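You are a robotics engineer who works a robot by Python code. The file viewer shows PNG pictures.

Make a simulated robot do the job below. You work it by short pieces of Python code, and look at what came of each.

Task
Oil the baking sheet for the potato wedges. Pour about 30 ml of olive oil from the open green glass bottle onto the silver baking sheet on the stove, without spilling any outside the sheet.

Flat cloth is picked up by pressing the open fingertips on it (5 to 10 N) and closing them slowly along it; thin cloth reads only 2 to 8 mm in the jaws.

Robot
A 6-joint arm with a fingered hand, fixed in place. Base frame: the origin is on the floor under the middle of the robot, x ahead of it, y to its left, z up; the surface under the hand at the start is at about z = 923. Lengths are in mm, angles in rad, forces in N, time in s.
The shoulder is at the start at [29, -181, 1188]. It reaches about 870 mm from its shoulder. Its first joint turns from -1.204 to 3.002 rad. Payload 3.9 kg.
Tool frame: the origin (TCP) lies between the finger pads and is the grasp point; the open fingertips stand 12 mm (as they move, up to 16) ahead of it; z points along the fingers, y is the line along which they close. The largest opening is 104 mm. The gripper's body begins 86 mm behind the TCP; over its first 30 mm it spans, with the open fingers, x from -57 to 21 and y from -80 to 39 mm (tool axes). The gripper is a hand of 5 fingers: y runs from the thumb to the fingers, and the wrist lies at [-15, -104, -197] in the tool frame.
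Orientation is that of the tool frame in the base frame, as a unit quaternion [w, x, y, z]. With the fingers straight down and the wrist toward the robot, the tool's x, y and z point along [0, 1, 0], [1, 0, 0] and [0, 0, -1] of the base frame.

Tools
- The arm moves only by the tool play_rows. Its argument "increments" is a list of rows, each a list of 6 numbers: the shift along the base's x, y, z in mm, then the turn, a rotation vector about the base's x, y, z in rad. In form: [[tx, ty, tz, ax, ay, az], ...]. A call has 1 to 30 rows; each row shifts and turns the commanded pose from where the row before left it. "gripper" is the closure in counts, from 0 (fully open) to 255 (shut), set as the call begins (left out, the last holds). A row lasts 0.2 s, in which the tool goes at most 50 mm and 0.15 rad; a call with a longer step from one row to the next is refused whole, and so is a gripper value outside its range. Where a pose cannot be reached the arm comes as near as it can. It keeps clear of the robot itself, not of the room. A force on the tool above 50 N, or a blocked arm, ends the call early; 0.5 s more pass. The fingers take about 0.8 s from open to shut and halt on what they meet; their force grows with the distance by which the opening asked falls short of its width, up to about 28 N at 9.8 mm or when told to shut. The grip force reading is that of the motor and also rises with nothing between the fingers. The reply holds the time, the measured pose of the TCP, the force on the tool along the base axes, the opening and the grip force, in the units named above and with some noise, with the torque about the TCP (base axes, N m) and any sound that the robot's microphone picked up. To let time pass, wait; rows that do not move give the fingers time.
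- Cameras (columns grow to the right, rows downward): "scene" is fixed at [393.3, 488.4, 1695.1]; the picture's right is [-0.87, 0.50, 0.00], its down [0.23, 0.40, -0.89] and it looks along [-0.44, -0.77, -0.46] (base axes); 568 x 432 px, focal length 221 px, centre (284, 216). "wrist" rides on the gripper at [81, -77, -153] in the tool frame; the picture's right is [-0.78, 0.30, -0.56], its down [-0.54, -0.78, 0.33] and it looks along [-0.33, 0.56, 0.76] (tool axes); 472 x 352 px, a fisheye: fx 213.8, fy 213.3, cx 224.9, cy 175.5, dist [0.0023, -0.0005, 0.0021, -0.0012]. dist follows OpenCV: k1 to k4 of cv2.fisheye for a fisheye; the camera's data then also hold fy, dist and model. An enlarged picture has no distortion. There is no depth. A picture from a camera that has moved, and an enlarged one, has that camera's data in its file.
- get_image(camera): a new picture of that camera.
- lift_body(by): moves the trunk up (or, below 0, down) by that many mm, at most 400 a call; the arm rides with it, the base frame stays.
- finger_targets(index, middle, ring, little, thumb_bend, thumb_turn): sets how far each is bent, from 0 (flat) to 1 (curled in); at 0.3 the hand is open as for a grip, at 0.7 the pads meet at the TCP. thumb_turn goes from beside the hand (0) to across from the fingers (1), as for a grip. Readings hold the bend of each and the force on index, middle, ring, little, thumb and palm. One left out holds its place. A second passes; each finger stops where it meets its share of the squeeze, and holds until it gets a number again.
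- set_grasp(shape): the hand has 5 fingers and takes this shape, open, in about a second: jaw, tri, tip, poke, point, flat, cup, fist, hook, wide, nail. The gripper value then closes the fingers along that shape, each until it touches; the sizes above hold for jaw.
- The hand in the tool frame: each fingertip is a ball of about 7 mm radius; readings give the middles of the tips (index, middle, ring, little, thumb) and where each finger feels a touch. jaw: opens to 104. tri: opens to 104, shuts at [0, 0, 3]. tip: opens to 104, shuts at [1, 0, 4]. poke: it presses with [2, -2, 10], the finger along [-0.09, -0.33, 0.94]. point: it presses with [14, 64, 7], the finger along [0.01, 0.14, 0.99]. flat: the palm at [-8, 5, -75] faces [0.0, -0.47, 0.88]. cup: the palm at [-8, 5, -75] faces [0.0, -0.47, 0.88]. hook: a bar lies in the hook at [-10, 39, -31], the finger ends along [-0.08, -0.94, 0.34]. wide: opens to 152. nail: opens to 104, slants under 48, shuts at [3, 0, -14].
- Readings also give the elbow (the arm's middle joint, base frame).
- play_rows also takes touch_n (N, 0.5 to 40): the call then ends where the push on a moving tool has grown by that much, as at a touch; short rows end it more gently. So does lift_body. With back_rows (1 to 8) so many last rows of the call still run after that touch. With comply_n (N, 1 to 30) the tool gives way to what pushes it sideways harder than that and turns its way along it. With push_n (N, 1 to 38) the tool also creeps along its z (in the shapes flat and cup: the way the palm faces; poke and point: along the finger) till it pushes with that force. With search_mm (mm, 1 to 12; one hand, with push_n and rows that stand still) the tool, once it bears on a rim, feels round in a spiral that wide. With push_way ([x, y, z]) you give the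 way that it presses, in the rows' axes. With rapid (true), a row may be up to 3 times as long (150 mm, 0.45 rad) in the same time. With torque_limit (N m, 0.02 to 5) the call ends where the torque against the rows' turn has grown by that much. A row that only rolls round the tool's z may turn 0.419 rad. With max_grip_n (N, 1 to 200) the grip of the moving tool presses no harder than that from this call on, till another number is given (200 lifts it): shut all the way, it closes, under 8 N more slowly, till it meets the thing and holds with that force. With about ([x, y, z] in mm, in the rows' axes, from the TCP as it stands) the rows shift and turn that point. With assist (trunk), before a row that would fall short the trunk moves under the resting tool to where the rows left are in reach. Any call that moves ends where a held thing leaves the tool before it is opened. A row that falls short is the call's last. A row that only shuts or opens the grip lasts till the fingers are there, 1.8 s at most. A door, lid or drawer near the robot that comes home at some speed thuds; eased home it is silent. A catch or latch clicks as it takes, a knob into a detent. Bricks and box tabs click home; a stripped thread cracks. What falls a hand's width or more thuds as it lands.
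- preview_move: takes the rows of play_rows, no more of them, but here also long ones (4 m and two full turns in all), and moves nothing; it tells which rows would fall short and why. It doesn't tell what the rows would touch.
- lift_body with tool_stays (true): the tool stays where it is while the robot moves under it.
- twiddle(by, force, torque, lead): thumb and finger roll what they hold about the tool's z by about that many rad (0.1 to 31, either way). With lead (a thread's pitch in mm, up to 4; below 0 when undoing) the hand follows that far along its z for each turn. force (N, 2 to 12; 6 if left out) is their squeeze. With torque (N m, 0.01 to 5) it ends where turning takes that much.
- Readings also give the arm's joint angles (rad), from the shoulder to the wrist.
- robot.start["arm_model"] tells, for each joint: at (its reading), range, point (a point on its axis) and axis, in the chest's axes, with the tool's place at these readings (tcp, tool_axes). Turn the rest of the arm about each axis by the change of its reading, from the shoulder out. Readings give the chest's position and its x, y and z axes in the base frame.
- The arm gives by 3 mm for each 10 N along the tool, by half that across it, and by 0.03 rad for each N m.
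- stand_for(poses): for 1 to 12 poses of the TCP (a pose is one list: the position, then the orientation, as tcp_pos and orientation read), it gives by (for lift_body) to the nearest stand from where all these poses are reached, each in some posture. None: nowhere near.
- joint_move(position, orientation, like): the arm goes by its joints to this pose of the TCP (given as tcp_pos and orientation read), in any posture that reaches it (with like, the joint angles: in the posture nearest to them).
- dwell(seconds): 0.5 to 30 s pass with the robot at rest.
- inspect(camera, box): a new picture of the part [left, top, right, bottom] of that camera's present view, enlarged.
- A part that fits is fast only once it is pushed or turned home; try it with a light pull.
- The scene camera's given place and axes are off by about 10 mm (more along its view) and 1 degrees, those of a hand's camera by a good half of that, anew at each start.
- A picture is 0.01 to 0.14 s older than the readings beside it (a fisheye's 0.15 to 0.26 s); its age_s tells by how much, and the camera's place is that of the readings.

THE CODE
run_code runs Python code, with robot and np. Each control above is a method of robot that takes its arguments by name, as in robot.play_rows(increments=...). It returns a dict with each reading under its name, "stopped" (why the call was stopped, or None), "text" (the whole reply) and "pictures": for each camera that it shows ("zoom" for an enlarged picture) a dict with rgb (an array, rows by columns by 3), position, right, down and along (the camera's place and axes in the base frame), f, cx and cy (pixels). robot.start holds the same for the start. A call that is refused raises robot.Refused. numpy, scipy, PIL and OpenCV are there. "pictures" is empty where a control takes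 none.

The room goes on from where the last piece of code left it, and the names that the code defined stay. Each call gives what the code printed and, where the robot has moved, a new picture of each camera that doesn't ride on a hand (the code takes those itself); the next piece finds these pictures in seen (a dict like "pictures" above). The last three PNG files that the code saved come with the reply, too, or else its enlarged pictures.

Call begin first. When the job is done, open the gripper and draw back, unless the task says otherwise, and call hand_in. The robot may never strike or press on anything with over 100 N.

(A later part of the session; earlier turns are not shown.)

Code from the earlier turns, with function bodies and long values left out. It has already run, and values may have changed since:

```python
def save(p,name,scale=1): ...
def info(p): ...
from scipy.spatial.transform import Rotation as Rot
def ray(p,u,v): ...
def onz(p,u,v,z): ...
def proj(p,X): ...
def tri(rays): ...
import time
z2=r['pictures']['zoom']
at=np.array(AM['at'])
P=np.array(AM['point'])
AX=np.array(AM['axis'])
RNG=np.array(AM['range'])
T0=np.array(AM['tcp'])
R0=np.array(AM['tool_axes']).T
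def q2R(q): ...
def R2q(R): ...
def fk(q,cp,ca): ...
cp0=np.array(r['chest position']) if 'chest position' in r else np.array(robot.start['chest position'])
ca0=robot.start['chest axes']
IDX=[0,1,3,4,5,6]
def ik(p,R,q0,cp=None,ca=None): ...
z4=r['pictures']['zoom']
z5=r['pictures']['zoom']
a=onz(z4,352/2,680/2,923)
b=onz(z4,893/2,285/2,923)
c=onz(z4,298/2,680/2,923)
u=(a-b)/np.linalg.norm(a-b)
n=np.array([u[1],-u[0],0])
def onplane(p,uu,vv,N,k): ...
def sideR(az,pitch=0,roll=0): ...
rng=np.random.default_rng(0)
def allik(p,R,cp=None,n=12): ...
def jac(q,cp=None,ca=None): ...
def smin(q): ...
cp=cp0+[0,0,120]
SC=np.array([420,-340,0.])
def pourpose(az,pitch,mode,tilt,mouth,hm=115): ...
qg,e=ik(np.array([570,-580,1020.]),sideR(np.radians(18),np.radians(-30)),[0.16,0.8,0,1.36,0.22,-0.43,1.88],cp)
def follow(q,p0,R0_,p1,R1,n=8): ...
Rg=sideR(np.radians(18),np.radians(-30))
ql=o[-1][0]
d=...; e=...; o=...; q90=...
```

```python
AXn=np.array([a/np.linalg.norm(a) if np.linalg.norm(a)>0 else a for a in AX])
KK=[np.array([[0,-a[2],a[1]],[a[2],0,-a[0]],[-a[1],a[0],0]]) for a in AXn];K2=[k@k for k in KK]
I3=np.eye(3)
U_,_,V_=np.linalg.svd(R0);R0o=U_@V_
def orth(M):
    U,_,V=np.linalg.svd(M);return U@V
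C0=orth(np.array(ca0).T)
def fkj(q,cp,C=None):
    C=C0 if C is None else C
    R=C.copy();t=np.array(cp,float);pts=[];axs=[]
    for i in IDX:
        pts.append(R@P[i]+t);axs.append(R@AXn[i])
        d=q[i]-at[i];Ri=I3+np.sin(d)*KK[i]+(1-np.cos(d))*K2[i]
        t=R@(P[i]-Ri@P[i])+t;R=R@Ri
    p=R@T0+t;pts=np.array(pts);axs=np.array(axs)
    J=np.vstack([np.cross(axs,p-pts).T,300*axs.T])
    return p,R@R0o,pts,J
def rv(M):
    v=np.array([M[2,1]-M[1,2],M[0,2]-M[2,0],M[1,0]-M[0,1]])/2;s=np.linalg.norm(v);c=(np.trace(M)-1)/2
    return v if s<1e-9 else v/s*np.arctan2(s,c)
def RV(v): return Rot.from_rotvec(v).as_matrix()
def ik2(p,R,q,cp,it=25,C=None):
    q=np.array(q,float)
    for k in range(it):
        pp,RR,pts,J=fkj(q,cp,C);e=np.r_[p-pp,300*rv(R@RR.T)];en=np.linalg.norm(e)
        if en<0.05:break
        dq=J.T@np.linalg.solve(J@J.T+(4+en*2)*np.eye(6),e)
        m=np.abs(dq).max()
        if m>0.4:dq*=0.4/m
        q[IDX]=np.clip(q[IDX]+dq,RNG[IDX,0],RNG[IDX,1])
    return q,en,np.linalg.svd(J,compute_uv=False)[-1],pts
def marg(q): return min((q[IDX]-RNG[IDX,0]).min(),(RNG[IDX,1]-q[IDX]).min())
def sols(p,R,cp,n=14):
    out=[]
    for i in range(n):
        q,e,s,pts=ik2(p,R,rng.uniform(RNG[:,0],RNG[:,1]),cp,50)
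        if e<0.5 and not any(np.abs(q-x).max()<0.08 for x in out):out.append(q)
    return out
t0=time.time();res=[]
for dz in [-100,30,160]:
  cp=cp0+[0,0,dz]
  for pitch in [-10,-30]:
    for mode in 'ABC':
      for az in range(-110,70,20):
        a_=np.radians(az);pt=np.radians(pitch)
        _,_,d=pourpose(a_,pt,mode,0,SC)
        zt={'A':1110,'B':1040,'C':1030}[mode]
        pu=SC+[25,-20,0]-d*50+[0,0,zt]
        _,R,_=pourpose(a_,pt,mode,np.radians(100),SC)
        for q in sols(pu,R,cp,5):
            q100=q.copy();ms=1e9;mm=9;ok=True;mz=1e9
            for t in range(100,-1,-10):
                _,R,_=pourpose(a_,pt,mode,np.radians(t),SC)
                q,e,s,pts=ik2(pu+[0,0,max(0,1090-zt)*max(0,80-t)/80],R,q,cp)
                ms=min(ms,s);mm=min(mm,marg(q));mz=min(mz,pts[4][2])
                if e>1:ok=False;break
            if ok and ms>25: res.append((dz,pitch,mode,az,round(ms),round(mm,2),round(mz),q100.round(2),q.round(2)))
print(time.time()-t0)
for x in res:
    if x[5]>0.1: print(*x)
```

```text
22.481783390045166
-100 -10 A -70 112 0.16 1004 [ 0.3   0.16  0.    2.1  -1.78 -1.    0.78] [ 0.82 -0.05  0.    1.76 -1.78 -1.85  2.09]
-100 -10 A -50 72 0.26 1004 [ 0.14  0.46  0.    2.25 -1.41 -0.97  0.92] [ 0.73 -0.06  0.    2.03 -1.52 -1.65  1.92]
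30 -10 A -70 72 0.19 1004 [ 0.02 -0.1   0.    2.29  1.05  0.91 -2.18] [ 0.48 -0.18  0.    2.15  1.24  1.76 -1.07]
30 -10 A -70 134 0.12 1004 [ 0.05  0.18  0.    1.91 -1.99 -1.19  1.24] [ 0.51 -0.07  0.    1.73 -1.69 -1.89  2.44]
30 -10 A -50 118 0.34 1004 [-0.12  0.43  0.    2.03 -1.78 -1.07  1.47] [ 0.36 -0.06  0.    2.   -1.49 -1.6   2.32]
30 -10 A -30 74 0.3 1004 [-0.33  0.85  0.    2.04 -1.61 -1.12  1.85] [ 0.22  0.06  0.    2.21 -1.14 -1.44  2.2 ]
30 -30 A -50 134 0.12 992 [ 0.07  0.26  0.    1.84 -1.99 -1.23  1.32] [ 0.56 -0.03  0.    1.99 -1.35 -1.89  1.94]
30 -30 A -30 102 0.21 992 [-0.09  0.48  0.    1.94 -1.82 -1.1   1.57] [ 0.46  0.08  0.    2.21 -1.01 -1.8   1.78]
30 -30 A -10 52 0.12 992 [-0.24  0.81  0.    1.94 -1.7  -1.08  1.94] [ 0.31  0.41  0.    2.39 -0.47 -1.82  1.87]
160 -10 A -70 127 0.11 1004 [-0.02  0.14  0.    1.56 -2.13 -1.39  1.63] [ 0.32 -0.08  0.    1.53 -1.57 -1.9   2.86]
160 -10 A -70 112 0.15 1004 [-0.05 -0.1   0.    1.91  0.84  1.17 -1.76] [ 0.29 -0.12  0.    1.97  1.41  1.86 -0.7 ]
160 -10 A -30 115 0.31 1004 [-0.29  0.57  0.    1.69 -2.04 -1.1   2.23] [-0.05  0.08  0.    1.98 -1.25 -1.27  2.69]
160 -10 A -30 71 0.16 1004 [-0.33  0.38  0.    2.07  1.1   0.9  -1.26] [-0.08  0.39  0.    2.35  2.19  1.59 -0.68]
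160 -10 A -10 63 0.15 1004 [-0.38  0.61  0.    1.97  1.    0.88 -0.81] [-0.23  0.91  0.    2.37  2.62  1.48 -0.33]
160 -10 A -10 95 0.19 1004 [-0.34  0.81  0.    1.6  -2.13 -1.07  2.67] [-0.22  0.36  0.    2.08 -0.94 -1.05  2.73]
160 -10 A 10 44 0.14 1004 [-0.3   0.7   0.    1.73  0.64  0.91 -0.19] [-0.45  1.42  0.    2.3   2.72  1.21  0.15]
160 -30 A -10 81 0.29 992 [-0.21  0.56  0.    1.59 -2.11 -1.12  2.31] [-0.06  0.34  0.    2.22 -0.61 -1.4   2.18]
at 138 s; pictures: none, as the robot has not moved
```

```python
def pour2(az,pitch,phi,tilt):
    R=sideR(az,pitch); d=np.array([np.cos(az+phi),np.sin(az+phi),0])
    return RV(np.cross([0,0,1],d)*tilt)@R,d
def follow2(q,p0,R0_,p1,R1,cp,n=8):
    v=rv(R1@R0_.T);out=[]
    for s in np.linspace(0,1,n+1)[1:]:
        q,e,sm,pts=ik2(p0+(p1-p0)*s,RV(v*s)@R0_,q,cp);out.append((q,e,sm,pts))
    return out
res=[];t0=time.time()
for dz in [60,110,160]:
  cp=cp0+[0,0,dz]
  for pitch in [-20,-30]:
    pt=np.radians(pitch);Rg=sideR(np.radians(18),pt);pg=np.array([570,-580,1005.])
    qg,e,sg,_=ik2(pg,Rg,[0.14,0.865,0,1.438,0.247,-0.491,1.918],cp,60)
    o=follow2(qg,pg,Rg,pg+[0,0,70],Rg,cp,3);ql=o[-1][0];sg=min([sg]+[x[2] for x in o])
    for phi in [45,60,75]:
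      for az in [-60,-45,-30,-15,0]:
        for off in [(0,0),(40,-30),(60,0)]:
          a_=np.radians(az);Ru,d=pour2(a_,pt,np.radians(phi),0)
          pu=SC+[off[0],off[1],1075]-d*50
          o=follow2(ql,pg+[0,0,70],Rg,pu,Ru,cp,6)
          if max(x[1] for x in o)>1: continue
          q=o[-1][0];sc=min(x[2] for x in o);mm=min(marg(x[0]) for x in o);ok=True;ms=1e9;mz=1e9
          for t in range(10,111,10):
            R,_=pour2(a_,pt,np.radians(phi),np.radians(t))
            q,e,s,pts=ik2(pu-[0,0,45*min(t,80)/80],R,q,cp);ms=min(ms,s);mm=min(mm,marg(q));mz=min(mz,pts[4][2])
            if e>1:ok=False;break
          if ok:res.append((dz,pitch,phi,az,off,'sg',round(sg),'sc',round(sc),'sp',round(ms),'marg',round(mm,2),'wz',round(mz),q.round(2)))
print(time.time()-t0)
for x in res:
    if x[12]>0.08:print(*x)
```

```text
10 -30 75 -30 (0, 0) sg 59 sc 39 sp 115 marg 0.29 wz 949 [-0.15  0.14  0.    1.66 -2.07 -1.23  1.45]
110 -30 75 -30 (40, -30) sg 59 sc 52 sp 123 marg 0.42 wz 949 [-0.04  0.21  0.    1.54 -2.01 -1.22  1.46]
110 -30 75 -30 (60, 0) sg 59 sc 58 sp 122 marg 0.32 wz 949 [ 0.03  0.12  0.    1.49 -2.09 -1.21  1.45]
110 -30 75 -15 (0, 0) sg 59 sc 14 sp 96 marg 0.17 wz 949 [-0.26  0.3   0.    1.73 -2.04 -1.09  1.64]
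110 -30 75 -15 (40, -30) sg 59 sc 38 sp 102 marg 0.3 wz 949 [-0.14  0.36  0.    1.61 -1.99 -1.06  1.67]
110 -30 75 -15 (60, 0) sg 59 sc 53 sp 114 marg 0.36 wz 949 [-0.08  0.26  0.    1.58 -2.07 -1.03  1.64]
110 -30 75 0 (60, 0) sg 59 sc 41 sp 91 marg 0.28 wz 949 [-0.15  0.43  0.    1.61 -2.09 -0.9   1.91]
160 -20 45 -45 (0, 0) sg 7 sc 65 sp 126 marg 0.11 wz 1069 [ 0.32 -0.11  0.    1.33 -1.68 -1.9   0.99]
160 -20 45 -45 (40, -30) sg 7 sc 65 sp 114 marg 0.12 wz 1069 [ 0.44 -0.04  0.    1.16 -1.59 -1.88  1.03]
160 -20 45 -45 (60, 0) sg 7 sc 68 sp 103 marg 0.09 wz 1069 [ 0.51 -0.1   0.    1.05 -1.63 -1.92  1.08]
160 -20 45 -30 (0, 0) sg 7 sc 56 sp 116 marg 0.21 wz 1069 [ 0.15 -0.13  0.    1.54 -1.7  -1.61  0.94]
160 -20 45 -30 (40, -30) sg 7 sc 57 sp 124 marg 0.28 wz 1069 [ 0.27 -0.04  0.    1.4  -1.61 -1.61  0.96]
160 -20 45 -30 (60, 0) sg 7 sc 60 sp 123 marg 0.25 wz 1069 [ 0.33 -0.11  0.    1.31 -1.67 -1.63  0.99]
160 -20 45 -15 (0, 0) sg 7 sc 48 sp 102 marg 0.13 wz 1069 [-0.01 -0.1   0.    1.72 -1.65 -1.33  0.92]
160 -20 45 -15 (40, -30) sg 7 sc 49 sp 110 marg 0.21 wz 1069 [ 0.12 -0.01  0.    1.59 -1.56 -1.34  0.92]
160 -20 45 -15 (60, 0) sg 7 sc 52 sp 108 marg 0.3 wz 1069 [ 0.17 -0.09  0.    1.52 -1.64 -1.35  0.94]
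160 -20 45 0 (60, 0) sg 7 sc 44 sp 95 marg 0.24 wz 1069 [ 0.04 -0.02  0.    1.68 -1.54 -1.08  0.9 ]
160 -20 60 -60 (0, 0) sg 7 sc 72 sp 118 marg 0.1 wz 1016 [ 0.25 -0.1   0.    1.25 -1.87 -1.84  1.14]
160 -20 60 -60 (40, -30) sg 7 sc 72 sp 105 marg 0.1 wz 1016 [ 0.38 -0.03  0.    1.08 -1.8  -1.83  1.18]
160 -20 60 -45 (0, 0) sg 7 sc 64 sp 130 marg 0.18 wz 1016 [ 0.08 -0.09  0.    1.46 -1.9  -1.56  1.16]
160 -20 60 -45 (40, -30) sg 7 sc 65 sp 122 marg 0.32 wz 1016 [ 0.2  -0.01  0.    1.32 -1.82 -1.56  1.18]
160 -20 60 -45 (60, 0) sg 7 sc 67 sp 115 marg 0.22 wz 1016 [ 0.26 -0.08  0.    1.24 -1.88 -1.58  1.19]
160 -20 60 -30 (0, 0) sg 7 sc 56 sp 119 marg 0.23 wz 1016 [-0.08 -0.04  0.    1.63 -1.88 -1.29  1.22]
160 -20 60 -30 (40, -30) sg 7 sc 57 sp 125 marg 0.28 wz 1016 [ 0.04  0.04  0.    1.51 -1.8  -1.29  1.22]
160 -20 60 -30 (60, 0) sg 7 sc 59 sp 123 marg 0.3 wz 1016 [ 0.1  -0.03  0.    1.44 -1.87 -1.3   1.22]
160 -20 60 -15 (0, 0) sg 7 sc 48 sp 103 marg 0.14 wz 1016 [-0.22  0.08  0.    1.75 -1.83 -1.06  1.32]
160 -20 60 -15 (40, -30) sg 7 sc 49 sp 110 marg 0.22 wz 1016 [-0.1   0.16  0.    1.64 -1.74 -1.06  1.31]
160 -20 60 -15 (60, 0) sg 7 sc 52 sp 107 marg 0.3 wz 1016 [-0.04  0.07  0.    1.59 -1.83 -1.04  1.3 ]
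160 -20 60 0 (40, -30) sg 7 sc 41 sp 81 marg 0.11 wz 1016 [-0.21  0.34  0.    1.7  -1.7  -0.87  1.48]
160 -20 60 0 (60, 0) sg 7 sc 44 sp 91 marg 0.27 wz 1016 [-0.14  0.23  0.    1.67 -1.78 -0.83  1.44]
160 -20 75 -60 (0, 0) sg 7 sc 72 sp 121 marg 0.2 wz 963 [ 0.04 -0.03  0.    1.35 -2.08 -1.59  1.37]
160 -20 75 -60 (40, -30) sg 7 sc 72 sp 111 marg 0.2 wz 963 [ 0.16  0.04  0.    1.21 -2.02 -1.58  1.4 ]
160 -20 75 -60 (60, 0) sg 7 sc 74 sp 103 marg 0.17 wz 963 [ 0.23 -0.02  0.    1.13 -2.08 -1.6   1.4 ]
160 -20 75 -45 (0, 0) sg 7 sc 64 sp 127 marg 0.23 wz 963 [-0.11  0.05  0.    1.5  -2.09 -1.36  1.5 ]
160 -20 75 -45 (40, -30) sg 7 sc 64 sp 120 marg 0.33 wz 963 [ 0.01  0.12  0.    1.38 -2.03 -1.34  1.52]
160 -20 75 -45 (60, 0) sg 7 sc 67 sp 116 marg 0.27 wz 963 [ 0.07  0.04  0.    1.32 -2.1  -1.35  1.51]
160 -20 75 -30 (0, 0) sg 7 sc 56 sp 121 marg 0.23 wz 963 [-0.23  0.18  0.    1.6  -2.08 -1.17  1.67]
160 -20 75 -30 (40, -30) sg 7 sc 57 sp 117 marg 0.28 wz 963 [-0.11  0.24  0.    1.48 -2.02 -1.15  1.69]
160 -20 75 -30 (60, 0) sg 7 sc 59 sp 117 marg 0.35 wz 963 [-0.05  0.16  0.    1.45 -2.1  -1.13  1.67]
160 -20 75 -15 (0, 0) sg 7 sc 48 sp 103 marg 0.16 wz 963 [-0.32  0.35  0.    1.64 -2.09 -1.04  1.89]
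160 -20 75 -15 (40, -30) sg 7 sc 49 sp 108 marg 0.24 wz 963 [-0.2   0.4   0.    1.53 -2.05 -1.01  1.92]
160 -20 75 -15 (60, 0) sg 7 sc 52 sp 105 marg 0.32 wz 963 [-0.14  0.31  0.    1.51 -2.12 -0.97  1.89]
160 -20 75 0 (40, -30) sg 7 sc 42 sp 85 marg 0.16 wz 963 [-0.26  0.58  0.    1.51 -2.14 -0.92  2.24]
160 -20 75 0 (60, 0) sg 7 sc 45 sp 84 marg 0.3 wz 963 [-0.19  0.49  0.    1.51 -2.21 -0.87  2.2 ]
160 -30 45 -30 (0, 0) sg 54 sc 70 sp 116 marg 0.2 wz 1050 [ 0.23 -0.1   0.    1.38 -1.74 -1.74  0.9 ]
160 -30 45 -30 (40, -30) sg 54 sc 75 sp 118 marg 0.27 wz 1050 [ 0.36 -0.03  0.    1.22 -1.66 -1.73  0.94]
160 -30 45 -30 (60, 0) sg 54 sc 79 sp 109 marg 0.24 wz 1050 [ 0.42 -0.09  0.    1.12 -1.71 -1.76  0.97]
160 -30 45 -15 (0, 0) sg 54 sc 56 sp 102 marg 0.24 wz 1050 [ 0.07 -0.09  0.    1.57 -1.74 -1.46  0.89]
160 -30 45 -15 (40, -30) sg 54 sc 67 sp 109 marg 0.34 wz 1050 [ 0.19 -0.01  0.    1.44 -1.66 -1.46  0.91]
160 -30 45 -15 (60, 0) sg 54 sc 73 sp 114 marg 0.3 wz 1050 [ 0.25 -0.08  0.    1.36 -1.73 -1.48  0.93]
160 -30 45 0 (0, 0) sg 54 sc 27 sp 69 marg 0.17 wz 1050 [-0.08 -0.04  0.    1.73 -1.69 -1.19  0.91]
160 -30 45 0 (40, -30) sg 54 sc 45 sp 74 marg 0.28 wz 1050 [ 0.04  0.05  0.    1.61 -1.6  -1.2   0.91]
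160 -30 45 0 (60, 0) sg 54 sc 64 sp 98 marg 0.31 wz 1050 [ 0.1  -0.03  0.    1.54 -1.68 -1.2   0.91]
160 -30 60 -45 (0, 0) sg 54 sc 77 sp 121 marg 0.18 wz 999 [ 0.17 -0.07  0.    1.3  -1.93 -1.71  1.11]
160 -30 60 -45 (40, -30) sg 54 sc 82 sp 110 marg 0.24 wz 999 [ 0.3  -0.    0.    1.14 -1.86 -1.7   1.15]
160 -30 60 -45 (60, 0) sg 54 sc 86 sp 101 marg 0.21 wz 999 [ 0.37 -0.06  0.    1.04 -1.91 -1.74  1.17]
160 -30 60 -30 (0, 0) sg 54 sc 71 sp 120 marg 0.26 wz 999 [ 0.01 -0.04  0.    1.49 -1.94 -1.44  1.17]
160 -30 60 -30 (40, -30) sg 54 sc 76 sp 122 marg 0.38 wz 999 [ 0.13  0.04  0.    1.36 -1.87 -1.43  1.19]
160 -30 60 -30 (60, 0) sg 54 sc 80 sp 116 marg 0.29 wz 999 [ 0.19 -0.03  0.    1.28 -1.94 -1.45  1.19]
160 -30 60 -15 (0, 0) sg 54 sc 57 sp 106 marg 0.26 wz 999 [-0.13  0.05  0.    1.63 -1.92 -1.2   1.27]
160 -30 60 -15 (40, -30) sg 54 sc 69 sp 112 marg 0.37 wz 999 [-0.01  0.12  0.    1.51 -1.85 -1.19  1.28]
160 -30 60 -15 (60, 0) sg 54 sc 74 sp 116 marg 0.37 wz 999 [ 0.05  0.04  0.    1.45 -1.93 -1.19  1.27]
160 -30 60 0 (0, 0) sg 54 sc 32 sp 73 marg 0.19 wz 999 [-0.25  0.19  0.    1.72 -1.89 -1.    1.42]
160 -30 60 0 (40, -30) sg 54 sc 49 sp 80 marg 0.31 wz 999 [-0.13  0.26  0.    1.6  -1.82 -0.98  1.42]
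160 -30 60 0 (60, 0) sg 54 sc 68 sp 103 marg 0.35 wz 999 [-0.07  0.16  0.    1.57 -1.9  -0.96  1.4 ]
160 -30 75 -60 (40, -30) sg 54 sc 88 sp 98 marg 0.09 wz 949 [ 0.28  0.05  0.    1.02 -2.04 -1.74  1.36]
160 -30 75 -45 (0, 0) sg 54 sc 77 sp 121 marg 0.23 wz 949 [-0.01  0.04  0.    1.36 -2.12 -1.51  1.44]
160 -30 75 -45 (40, -30) sg 54 sc 82 sp 112 marg 0.35 wz 949 [ 0.12  0.1   0.    1.22 -2.07 -1.5   1.46]
160 -30 75 -45 (60, 0) sg 54 sc 86 sp 106 marg 0.27 wz 949 [ 0.18  0.03  0.    1.15 -2.13 -1.52  1.46]
160 -30 75 -30 (0, 0) sg 54 sc 72 sp 123 marg 0.31 wz 949 [-0.13  0.13  0.    1.48 -2.13 -1.31  1.59]
160 -30 75 -30 (40, -30) sg 54 sc 76 sp 116 marg 0.43 wz 949 [-0.01  0.19  0.    1.36 -2.08 -1.29  1.61]
160 -30 75 -30 (60, 0) sg 54 sc 80 sp 114 marg 0.33 wz 949 [ 0.05  0.11  0.    1.31 -2.15 -1.29  1.6 ]
160 -30 75 -15 (0, 0) sg 54 sc 60 sp 109 marg 0.28 wz 949 [-0.23  0.26  0.    1.55 -2.14 -1.15  1.79]
160 -30 75 -15 (40, -30) sg 54 sc 71 sp 113 marg 0.4 wz 949 [-0.12  0.32  0.    1.43 -2.1  -1.13  1.82]
160 -30 75 -15 (60, 0) sg 54 sc 75 sp 113 marg 0.44 wz 949 [-0.06  0.23  0.    1.41 -2.17 -1.11  1.79]
160 -30 75 0 (0, 0) sg 54 sc 39 sp 79 marg 0.23 wz 949 [-0.3   0.43  0.    1.57 -2.18 -1.05  2.04]
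160 -30 75 0 (40, -30) sg 54 sc 56 sp 87 marg 0.35 wz 949 [-0.18  0.47  0.    1.45 -2.16 -1.01  2.09]
160 -30 75 0 (60, 0) sg 54 sc 70 sp 93 marg 0.38 wz 949 [-0.12  0.38  0.    1.44 -2.23 -0.97  2.06]
at 138 s; pictures: none, as the robot has not moved
```

```python
S={}
def upd(r):
    S.update({k:v for k,v in r.items() if k not in('pictures',)});return r
def cur(): return np.array(S['tcp_pos'],float),q2R(S['orientation'])
def chest(): return np.array(S['chest position'],float),orth(np.array(S['chest axes']).T)
upd(robot.dwell(seconds=0.5))
Rv=sideR(np.radians(-15),np.radians(-30));pv=np.array([450,-420,1170.])
for q in sols(pv,Rv,cp0,20): print(q,ik2(pv,Rv,q,cp0)[2],marg(q))
qv,e,s,_=ik2(pv,Rv,[0.3,0.3,0,2.2,-0.7,-1.6,1.9],cp0,60);print(qv,e,s)
q0=np.array(S['joint angles'])
for s_ in np.linspace(0,1,11):
    p,R,pts,J=fkj(q0+(qv-q0)*s_,cp0);print(p.round(0),'n',round(p@n),'wrist',pts[4].round(0),'elbow',pts[2].round(0),R[:,2].round(2))
```

```text
[ 0.72   0.331  0.     2.255 -0.598 -1.985  1.602] 70.62753098662391 0.022057602690261247
[-0.045  2.051  0.     2.507  0.711 -1.66  -2.931] 48.148518351334744 0.005919883287273109
[ 0.72   0.331  0.     2.255 -0.598 -1.985  1.602] 0.004342386230252203 70.6247920454438
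[ 355. -490. 1261.] n 597 wrist [ 251. -505. 1458.] elbow [   5. -504. 1259.] [ 0. -0. -1.]
[ 386. -502. 1237.] n 627 wrist [ 275. -498. 1431.] elbow [  37. -511. 1223.] [ 0.03 -0.03 -1.  ]
[ 416. -506. 1218.] n 651 wrist [ 296. -485. 1405.] elbow [  68. -511. 1187.] [ 0.08 -0.04 -1.  ]
[ 443. -504. 1203.] n 670 wrist [ 312. -467. 1380.] elbow [  99. -503. 1150.] [ 0.16 -0.05 -0.99]
[ 466. -498. 1193.] n 681 wrist [ 324. -445. 1357.] elbow [ 128. -489. 1114.] [ 0.25 -0.05 -0.97]
[ 484. -487. 1187.] n 686 wrist [ 331. -420. 1336.] elbow [ 155. -469. 1080.] [ 0.36 -0.05 -0.93]
[ 494. -474. 1184.] n 685 wrist [ 333. -392. 1316.] elbow [ 179. -442. 1048.] [ 0.48 -0.06 -0.88]
[ 496. -461. 1182.] n 677 wrist [ 331. -363. 1298.] elbow [ 201. -410. 1019.] [ 0.6  -0.07 -0.8 ]
[ 489. -447. 1181.] n 662 wrist [ 325. -333. 1281.] elbow [ 218. -373.  993.] [ 0.7  -0.1  -0.71]
[ 474. -434. 1177.] n 642 wrist [ 316. -303. 1267.] elbow [ 232. -332.  972.] [ 0.79 -0.15 -0.6 ]
[ 450. -420. 1170.] n 615 wrist [ 305. -273. 1256.] elbow [ 242. -288.  955.] [ 0.84 -0.22 -0.5 ]
at 139 s; pictures: scene
```

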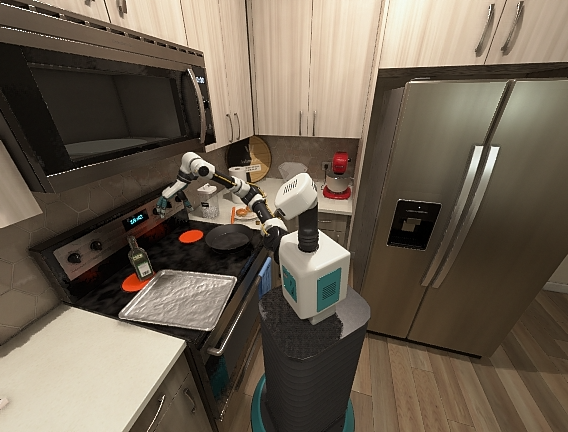

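```python
p0,R0_=cur();q=np.array(S['joint angles']);pm,Rm,_,_=fkj(q,cp0)
for dz in range(0,151,25):
    q,e,s,pts=ik2(pm,Rm,q,cp0+[0,0,dz]);print(dz,q,round(e,1),round(s),pts[2].round(0))
r=upd(robot.lift_body(by=140,tool_stays=True));print(r['text'])
```

```text
0 [ 0.796  1.785  0.     1.866  1.798 -1.585  0.286] 0.0 20 [   5. -504. 1259.]
25 [ 1.049  1.395  0.     1.936  1.521 -1.945  0.378] 25.7 19 [   7. -504. 1284.]
50 [ 0.747  1.743  0.     1.986  1.736 -1.545  0.397] 47.4 21 [ 102. -504. 1221.]
75 [ 0.975  1.33   0.     2.018  1.476 -1.945  0.445] 60.7 11 [  26. -508. 1316.]
100 [ 0.673  1.673  0.     2.055  1.668 -1.545  0.456] 78.5 25 [ 116. -499. 1250.]
125 [ 0.863  1.265  0.     2.029  1.421 -1.945  0.444] 83.1 5 [  43. -511. 1345.]
150 [ 0.542  1.595  0.     2.014  1.608 -1.544  0.428] 89.5 32 [ 126. -492. 1273.]
time_s: 139.5
tcp_pos: [354.5, -496.6, 1260.2]
orientation: [0.0, 0.708, 0.707, 0.001]
ft_force: [0.3, -0.8, 0.5]
ft_torque: [0.01, -0.03, -0.01]
grip_width: 103.4
grasp_force: 0.0
shape: jaw
bend: [0.3, 0.3, 0.3, 0.3, 0.3, 0.97]
finger forces: [0.0, 0.0, 0.0, 0.1, 0.0, 0.0]
fingertips: [[6.7, 57.8, 2.6], [-11.5, 59.0, 3.2], [-27.9, 58.8, -0.5], [-42.4, 56.9, -19.2], [0.2, -58.8, 1.8]]
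joint angles: [0.901, 1.637, 0.0, 1.881, 1.689, -1.731, 0.314]
elbow: [30.9, -514.9, 1233.1]
out of reach, approached as far as the arm can: row 1
trunk travel left (down, up): [-300.0, 157.0]
chest position: [-11.5, -5.1, 1195.7]
chest axes: [[0.9978, 0.0003, -0.0663], [0.0, 1.0, 0.0042], [0.0663, -0.0042, 0.9978]]
at 140 s; pictures: scene
```

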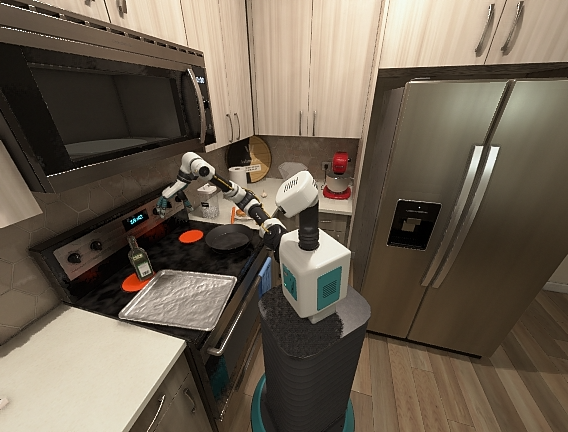

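```python
cp,C=chest()
p0,R0_=cur()
pt_=np.array([370,-440,1220.])
q,e,s,pts=ik2(pt_,R0_,[0.9,1.0,0,1.9,1.0,-1.8,0.6],cp,80,C);print(q,e,s,pts[2],pts[4])
for qq in sols(pt_,R0_,cp,20):print(qq,fkj(qq,cp,C)[2][2])
print(robot.preview_move(increments=[[0,60,-20,0,0,0]])['text'])
```

```text
[ 0.726  1.741  0.     2.096  1.721 -1.502  0.515] 24.635916700807385 19.90376955777903 [ 101.087 -504.976 1174.686] [ 277.44  -434.631 1427.989]
would fall short: row 1 (row 1: the arm can't take that pose from this posture; short by 57.0 mm and 0.0 rad; the last pose is in reach with the trunk moved by -50.0 mm; with assist the robot looks for a place from which the rows are in reach)
fingertips at the last pose, as now bent (base frame): [[413.0, -429.0, 1239.0], [414.0, -446.0, 1238.0], [414.0, -463.0, 1242.0], [412.0, -478.0, 1261.0], [296.0, -435.0, 1240.0]]
at 140 s; pictures: scene
```

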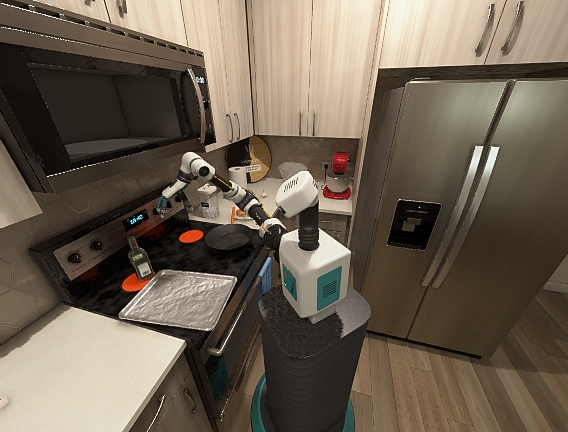

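```python
def jpath(q1,n_=8):
    cp,C=chest();q0=np.array(S['joint angles'])
    for s_ in np.linspace(0,1,n_+1):
        p,R,pts,J=fkj(q0+(q1-q0)*s_,cp,C);print(p.round(0),'n',round(p@n),'wrist',pts[4].round(0),'elbow',pts[2].round(0),R[:,2].round(2))
def jmove(q1):
    cp,C=chest();p,R,_,_=fkj(q1,cp,C)
    r=upd(robot.joint_move(position=p.tolist(),orientation=[float(x) for x in R2q(R)],like=[float(x) for x in q1]))
    brief(r);return r
def brief(r):
    print('t',r['time_s'],'tcp',r['tcp_pos'],'q',r['joint angles'],'elbow',r['elbow'],'F',r['ft_force'],'w',r['grip_width'],'stopped',r['stopped'])
    for l in r['text'].split('\n'):
        if ':' not in l or any(k in l for k in('reach','sound','short','stop','heard')):print('  >>',l)
qm=np.array([0.75,0.95,0,2.2,0.3,-1.8,1.1])
jpath(qm)
jmove(qm)
```

```text
[ 355. -492. 1263.] n 598 wrist [ 250. -506. 1460.] elbow [  32. -512. 1231.] [ 0. -0. -1.]
[ 379. -497. 1250.] n 619 wrist [ 267. -494. 1444.] elbow [  53. -512. 1211.] [ 0.03 -0.03 -1.  ]
[ 402. -498. 1240.] n 636 wrist [ 281. -480. 1428.] elbow [  74. -510. 1191.] [ 0.08 -0.05 -1.  ]
[ 423. -497. 1233.] n 650 wrist [ 293. -464. 1412.] elbow [  94. -506. 1170.] [ 0.14 -0.07 -0.99]
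[ 441. -494. 1229.] n 661 wrist [ 301. -447. 1397.] elbow [ 112. -500. 1149.] [ 0.21 -0.09 -0.97]
[ 457. -488. 1227.] n 668 wrist [ 306. -429. 1381.] elbow [ 130. -491. 1128.] [ 0.3  -0.1  -0.95]
[ 468. -481. 1228.] n 671 wrist [ 308. -410. 1366.] elbow [ 146. -479. 1106.] [ 0.39 -0.11 -0.91]
[ 476. -474. 1230.] n 671 wrist [ 307. -391. 1351.] elbow [ 160. -466. 1085.] [ 0.49 -0.13 -0.86]
[ 478. -466. 1234.] n 668 wrist [ 303. -371. 1337.] elbow [ 173. -451. 1064.] [ 0.58 -0.14 -0.8 ]
t 147.1 tcp [478.6, -465.9, 1234.4] q [0.316, 2.096, 0.0, 1.955, -2.11, 1.025, -1.466] elbow [15.3, -469.4, 1363.6] F [0.3, 1.2, -0.1] w 103.6 stopped None
at 147 s; pictures: scene
```

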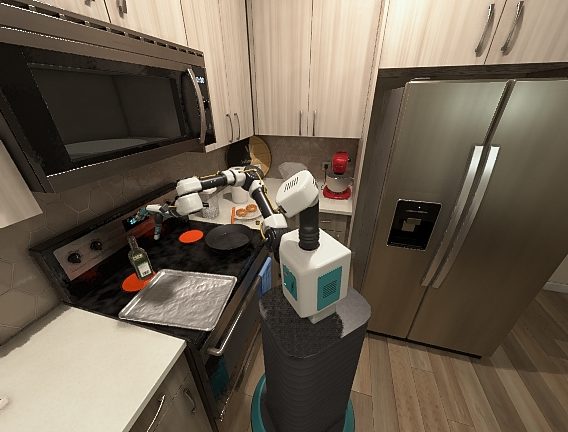

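```python
cp,C=chest();q=np.array(S['joint angles']);p,R,pts,J=fkj(q,cp,C);p0,R0_=cur()
print(cp,p,p0,rv(R@R0_.T),pts[2],np.linalg.svd(J)[1])
print(S['text'])
for qq in sols(p0,R0_,cp,30):print(qq,fkj(qq,cp,C)[2][2])
r=robot.get_image(camera='wrist'); w1=r['pictures']['wrist']; save(w1,'w1.png',2); print(info(w1))
def zoomat(X,half,name,cam='wrist',base=None,sc=2):
    if base is None: base=robot.get_image(camera=cam)['pictures'][cam]
    u_,v_=proj(base,X);H,W=base['rgb'].shape[:2]
    hw,hh=(half,half) if np.isscalar(half) else half
    box=[int(max(0,u_-hw)),int(max(0,v_-hh)),int(min(W,u_+hw)),int(min(H,v_+hh))]
    z=robot.inspect(camera=cam,box=box)['pictures']['zoom']
    if name: save(z,name,sc)
    return z
zb1=zoomat([570,-580,1020],55,'zb1.png',base=w1);print(info(zb1))
```

```text
[ -11.9   -4.1 1195.7] [ 478.299 -459.702 1235.358] [ 478.6 -465.9 1234.4] [-0.003  0.002  0.002] [  15.647 -466.612 1362.535] [752.534 495.601 481.675 229.107 101.58   43.065]
time_s: 147.1
tcp_pos: [478.6, -465.9, 1234.4]
orientation: [0.172, 0.893, 0.32, 0.266]
ft_force: [0.3, 1.2, -0.1]
ft_torque: [0.01, 0.04, 0.01]
grip_width: 103.6
grasp_force: 0.0
shape: jaw
bend: [0.3, 0.3, 0.3, 0.3, 0.3, 0.97]
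finger forces: [0.0, 0.0, 0.0, 0.0, 0.0, 0.0]
fingertips: [[6.7, 57.8, 2.6], [-11.5, 59.0, 3.2], [-27.9, 58.8, -0.5], [-42.4, 56.9, -19.2], [0.2, -58.8, 1.8]]
joint angles: [0.316, 2.096, 0.0, 1.955, -2.11, 1.025, -1.466]
elbow: [15.3, -469.4, 1363.6]
trunk travel left (down, up): [-300.0, 157.0]
chest position: [-11.9, -4.1, 1195.7]
chest axes: [[0.9979, 0.0002, -0.0655], [0.0, 1.0, 0.0037], [0.0655, -0.0036, 0.9978]]
[ 0.751  0.96   0.     2.197  0.309 -1.793  1.108] [ 171.161 -451.572 1066.538]
[ 0.344  2.052  0.     1.945 -2.123  1.045 -1.503] [  14.511 -473.654 1349.847]
[ 0.393  1.559  0.     2.251  0.606 -1.451  1.648] [  57.446 -511.271 1200.18 ]
{'position': [404.1, -335.4, 1349.3], 'right': [-0.6898, -0.6577, 0.3027], 'down': [-0.5286, 0.1717, -0.8313], 'along': [0.4948, -0.7334, -0.4661], 'f': 213.8, 'cx': 224.9, 'cy': 175.5, 'fy': 213.3, 'dist': [0.0023, -0.0005, 0.0021, -0.0012], 'model': 'fisheye', 'age_s': 0.205}
{'position': [404.1, -335.4, 1349.3], 'right': [-0.6898, -0.6577, 0.3027], 'down': [-0.5286, 0.1717, -0.8313], 'along': [0.4948, -0.7334, -0.4661], 'f': 744.2, 'cx': 351.4, 'cy': -54.6, 'age_s': 0.205}
at 147 s; pictures: w1.png, zb1.png
```

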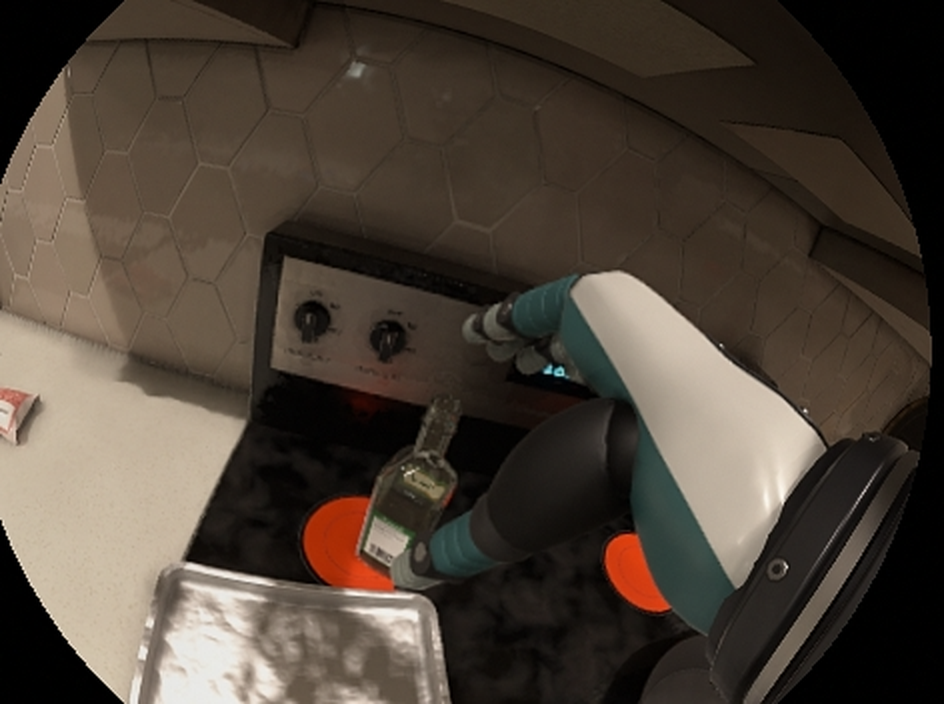

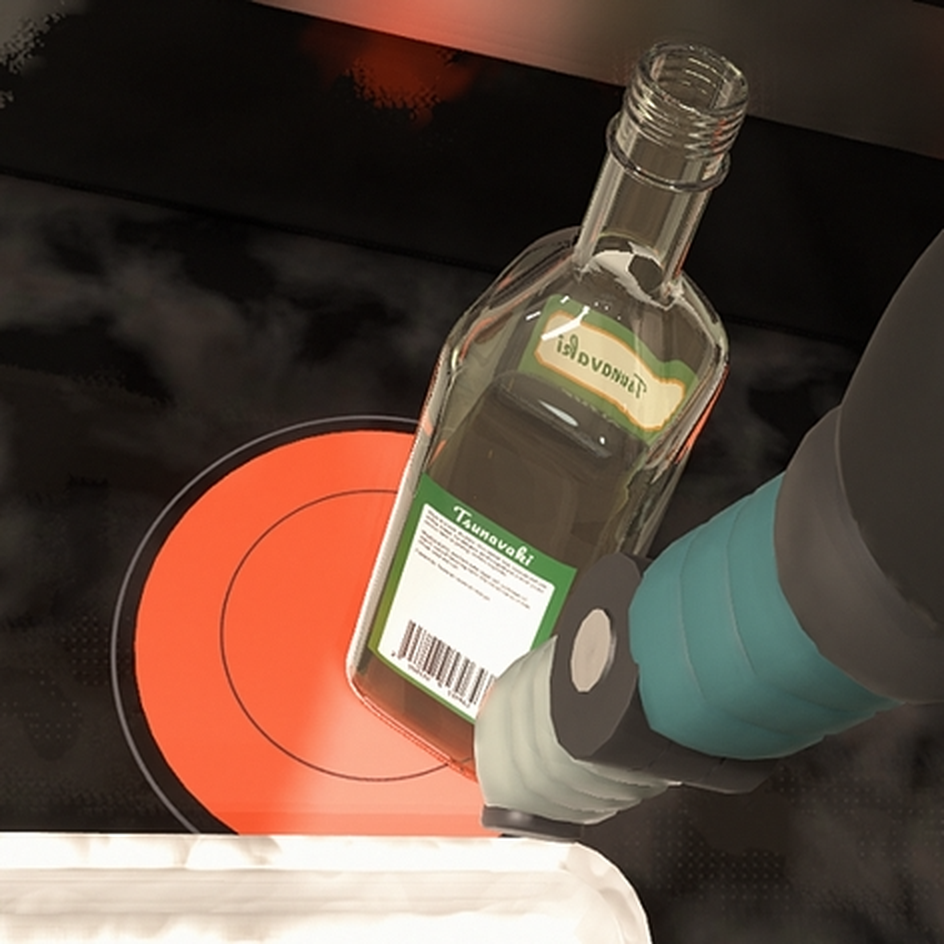

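```python
cp,C=chest();q=np.array(S['joint angles']);pm,Rm,_,_=fkj(q,cp,C)
for dz in range(0,151,25):
    q,e,s,pts=ik2(pm,Rm,q,cp+[0,0,dz],25,C);print(dz,q,round(e,1),round(s),pts[2].round(0))
# triangulate mouth
X,e=tri([ray(zb1,692/2,80/2),ray(z2,392/2,146/2)]);print(X,e)
```

```text
0 [ 0.316  2.096  0.     1.955 -2.11   1.025 -1.466] 0.0 43 [  16. -467. 1363.]
25 [ 0.336  1.98   0.     2.002 -2.207  1.098 -1.469] 0.0 24 [  21. -484. 1354.]
50 [ 0.383  1.818  0.     2.045 -2.308  1.198 -1.527] 6.4 12 [  41. -509. 1289.]
75 [ 0.363  1.74   0.     2.071 -2.392  1.247 -1.518] 6.6 0 [  37. -502. 1354.]
100 [ 0.452  1.478  0.     2.105 -2.488  1.386 -1.689] 22.9 5 [  43. -496. 1398.]
125 [ 0.083  1.954  0.     2.118 -2.455  1.072 -1.181] 36.4 25 [  56. -511. 1329.]
150 [ 0.259  1.521  0.     2.136 -2.587  1.299 -1.521] 28.4 5 [  62. -491. 1457.]
[ 573.478 -608.005 1135.247] [np.float64(7.102203905641646), np.float64(7.102203905641818)]
at 147 s; pictures: none, as the robot has not moved
```

```python
def segd(x,a,b):
    t=np.clip((x-a)@(b-a)/((b-a)@(b-a)),0,1);return np.linalg.norm(a+t*(b-a)-x)
def camclear(q):
    p,R,pts,J=fkj(np.array(q,float),cp,C);c=p+R@np.array([81,-77,-153.]);return round(segd(c,pts[2],pts[4])),(R.T@(pts[2]-p)).round(0),(R.T@(pts[4]-p)).round(0),(R.T@(pts[5]-p)).round(0)
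for q in [robot.start['joint angles'],[0.751,0.96,0,2.197,0.309,-1.793,1.108],[0.393,1.559,0,2.251,0.606,-1.451,1.648],S['joint angles'],[0.14,0.865,0,1.438,0.247,-0.491,1.918],[0.07,-0.09,0,1.57,-1.74,-1.46,0.89],[0.3,0.3,0,2.2,-0.7,-1.6,1.9]]:
    print(q,*camclear(q))
Rg=sideR(np.radians(18),np.radians(-30))
poses=[[570,-580,1005]+R2q(Rg),[500,-600,1075]+R2q(Rg)]
for t in [0,50,100]:
    R,d=pour2(np.radians(-20),np.radians(-30),np.radians(45),np.radians(t));poses.append((SC+[40,-15,1070-t*0.4]-d*50).tolist()+R2q(R))
poses=[[float(x) for x in p] for p in poses]
print(robot.stand_for(poses=poses)['text'])
```

```text
[0.799, 1.784, 0.0, 1.866, 1.796, -1.59, 0.286] 109 [ -13. -349.    3.] [ -15. -104. -197.] [ -15.  -71. -153.]
[0.751, 0.96, 0, 2.197, 0.309, -1.793, 1.108] 109 [-253. -239.  -47.] [ -15. -104. -197.] [ -15.  -71. -153.]
[0.393, 1.559, 0, 2.251, 0.606, -1.451, 1.648] 109 [-318. -185. -212.] [ -15. -104. -197.] [ -15.  -71. -153.]
[0.316, 2.096, 0.0, 1.955, -2.11, 1.025, -1.466] 109 [-261. -157. -371.] [ -15. -105. -197.] [ -15.  -71. -153.]
[0.14, 0.865, 0, 1.438, 0.247, -0.491, 1.918] 109 [-149. -293. -407.] [ -15. -104. -197.] [ -15.  -71. -153.]
[0.07, -0.09, 0, 1.57, -1.74, -1.46, 0.89] 109 [-229. -293.  -91.] [ -15. -104. -197.] [ -15.  -71. -153.]
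[0.3, 0.3, 0, 2.2, -0.7, -1.6, 1.9] 109 [-316.  -67. -243.] [ -15. -104. -197.] [ -15.  -71. -153.]
by: None
at 147 s; pictures: scene
```

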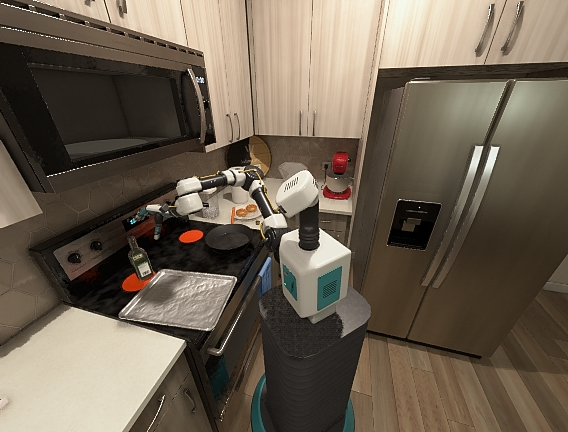

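```python
for p in poses: print(np.round(p,2),robot.stand_for(poses=[p])['text'])
```

```text
[ 570.   -580.   1005.     -0.08    0.86    0.14    0.49] by: 0.0
[ 500.   -600.   1075.     -0.08    0.86    0.14    0.49] by: None
[ 414.68 -376.13 1070.      0.09    0.85   -0.15    0.49] by: 0.0
[ 414.68 -376.13 1050.      0.29    0.95   -0.02    0.15] by: 0.0
[ 414.68 -376.13 1030.      0.44    0.86    0.12   -0.23] by: 0.0
at 147 s; pictures: scene
```

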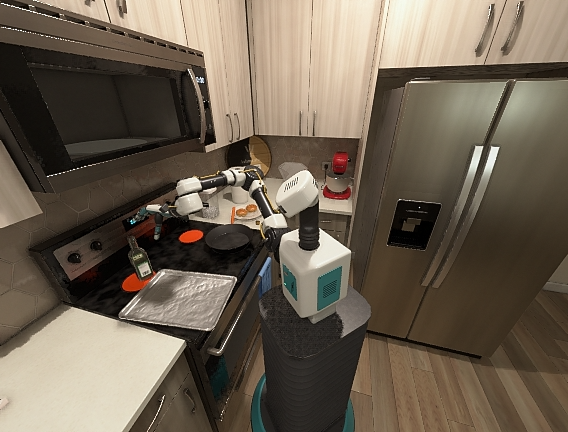

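```python
HP=np.array([[6,66,10],[-43,64,-12],[0,-67,10],[20,74,-30],[-55,70,-45],[20,40,-90],[-57,39,-90],[21,-80,-100],[-57,-80,-100],[105,-77,-153],[81,-100,-153],[81,-55,-153]],float)
p0,R0_=cur()
for h in HP:
    X=p0+R0_@h;print(h,X.round(0),round(X@n))
r=upd(robot.lift_body(by=80));brief(r);print(S['chest position'],S['chest axes'],S['trunk travel left (down, up)'])
```

```text
[ 6. 66. 10.] [ 520. -512. 1260.] 730
[-43.  64. -12.] [ 474. -540. 1259.] 717
[  0. -67.  10.] [ 452. -418. 1194.] 615
[ 20.  74. -30.] [ 510. -503. 1301.] 716
[-55.  70. -45.] [ 450. -548. 1284.] 705
[ 20.  40. -90.] [ 458. -470. 1333.] 656
[-57.  39. -90.] [ 407. -520. 1304.] 655
[  21.  -80. -100.] [ 395. -379. 1284.] 548
[ -57.  -80. -100.] [ 344. -431. 1255.] 548
[ 105.  -77. -153.] [ 421. -319. 1358.] 523
[  81. -100. -153.] [ 394. -318. 1339.] 503
[  81.  -55. -153.] [ 416. -351. 1360.] 542
t 148.6 tcp [479.4, -465.8, 1312.2] q [0.169, 2.196, 0.0, 1.915, -2.093, 0.934, -1.382] elbow [15.6, -451.9, 1472.1] F [0.0, -0.9, 0.3] w 103.6 stopped None
[-26.4, -4.6, 1277.2] [[0.9999, 0.0001, -0.0173], [0.0, 1.0, 0.0039], [0.0173, -0.0039, 0.9998]] [-380.0, 77.0]
at 149 s; pictures: scene
```

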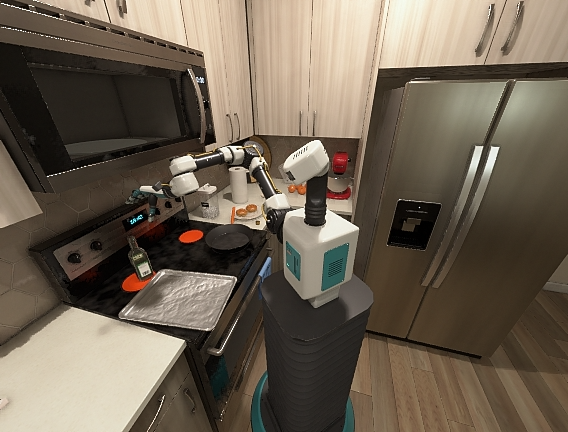

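```python
w2=robot.get_image(camera='wrist')['pictures']['wrist'];save(w2,'w2.png',2)
zb2=zoomat([573,-595,1030],45,'zb2.png',base=w2)
cp,C=chest()
def pathstats(q0,q1):
    mz=1e9;mb=1e9;mn=-1e9;ez=1e9
    for s_ in np.linspace(0,1,21):
        p,R,pts,J=fkj(q0+(q1-q0)*s_,cp,C);X=p+HP@R.T
        X=np.vstack([X,pts[4]]);mz=min(mz,X[:,2].min());ez=min(ez,pts[2][2])
        mb=min(mb,min(segd(x,np.array([573,-595,923.]),np.array([573,-595,1135.])) for x in X))
        hi=X[X[:,2]>1390]
        if len(hi):mn=max(mn,(hi@n).max())
    return dict(minz=round(mz),elbow=round(ez),bottle=round(mb),n_high=round(mn))
for pv,az,pi in [([500,-380,1150],-20,-20),([520,-360,1170],-30,-20),([480,-400,1130],-15,-30)]:
    Rv=sideR(np.radians(az),np.radians(pi));print(pv,az,pi)
    C0=C
    for qq in sols(np.array(pv,float),Rv,cp,30):print('  ',qq,fkj(qq,cp,C)[2][2].round(0),pathstats(np.array(S['joint angles']),qq))
```

```text
[500, -380, 1150] -20 -20
   [ 0.365  0.007  0.     1.993 -0.98  -1.404  2.028] [ 154. -183.  977.] {'minz': 1114, 'elbow': 977, 'bottle': 170, 'n_high': 656}
   [ 0.352  0.472  0.     2.291  2.557  1.78  -1.129] [ 138. -332. 1009.] {'minz': 1114, 'elbow': 1009, 'bottle': 171, 'n_high': 652}
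[520, -360, 1170] -30 -20
   [ 0.519 -0.115  0.     1.793 -1.229 -1.467  2.12 ] [ 198. -143. 1004.] {'minz': 1134, 'elbow': 998, 'bottle': 185, 'n_high': 675}
   [ 0.491  0.112  0.     2.178  2.12   1.704 -1.3  ] [ 190. -218.  999.] {'minz': 1134, 'elbow': 999, 'bottle': 192, 'n_high': 652}
[480, -400, 1130] -15 -30
   [ 0.335  0.158  0.     2.098 -0.729 -1.586  1.875] [ 144. -233.  977.] {'minz': 1099, 'elbow': 977, 'bottle': 152, 'n_high': 664}
   [-0.661  2.395  0.     2.357  0.586 -1.483 -2.379] [ 189. -406. 1448.] {'minz': 1099, 'elbow': 1448, 'bottle': 162, 'n_high': 652}
at 149 s; pictures: w2.png, zb2.png
```

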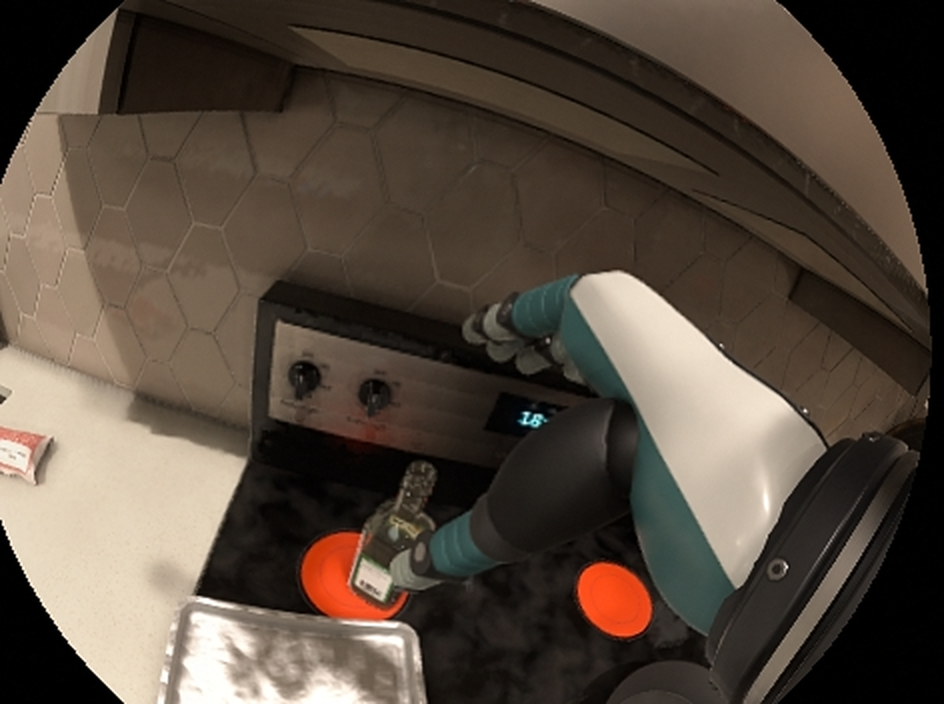

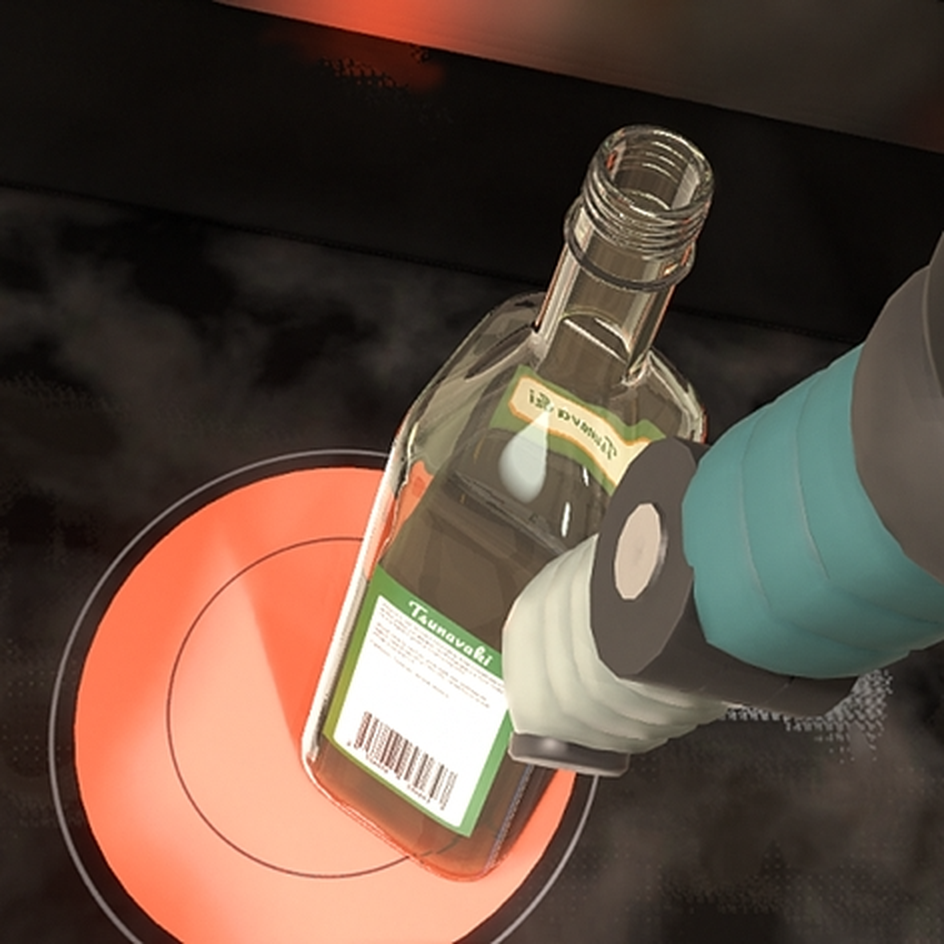

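```python
r=jmove(np.array([0.519,-0.115,0,1.793,-1.229,-1.467,2.12]))
print(S['chest position'],S['trunk travel left (down, up)'])
w3=robot.get_image(camera='wrist')['pictures']['wrist'];save(w3,'w3.png',2)
zb3=zoomat([573,-595,1030],62,'zb3.png',base=w3)
```

```text
Traceback (most recent call last):
  File "code20", line 2, in <module>
    r=jmove(np.array([0.519,-0.115,0,1.793,-1.229,-1.467,2.12]))
  File "code13", line 8, in jmove
    r=upd(robot.joint_move(position=p.tolist(),orientation=[float(x) for x in R2q(R)],like=[float(x) for x in q1]))
          ~~~~~~~~~~~~~~~~^^^^^^^^^^^^^^^^^^^^^^^^^^^^^^^^^^^^^^^^^^^^^^^^^^^^^^^^^^^^^^^^^^^^^^^^^^^^^^^^^^^^^^^^
Refused: it found no way there; nothing moved
at 149 s; pictures: scene
```

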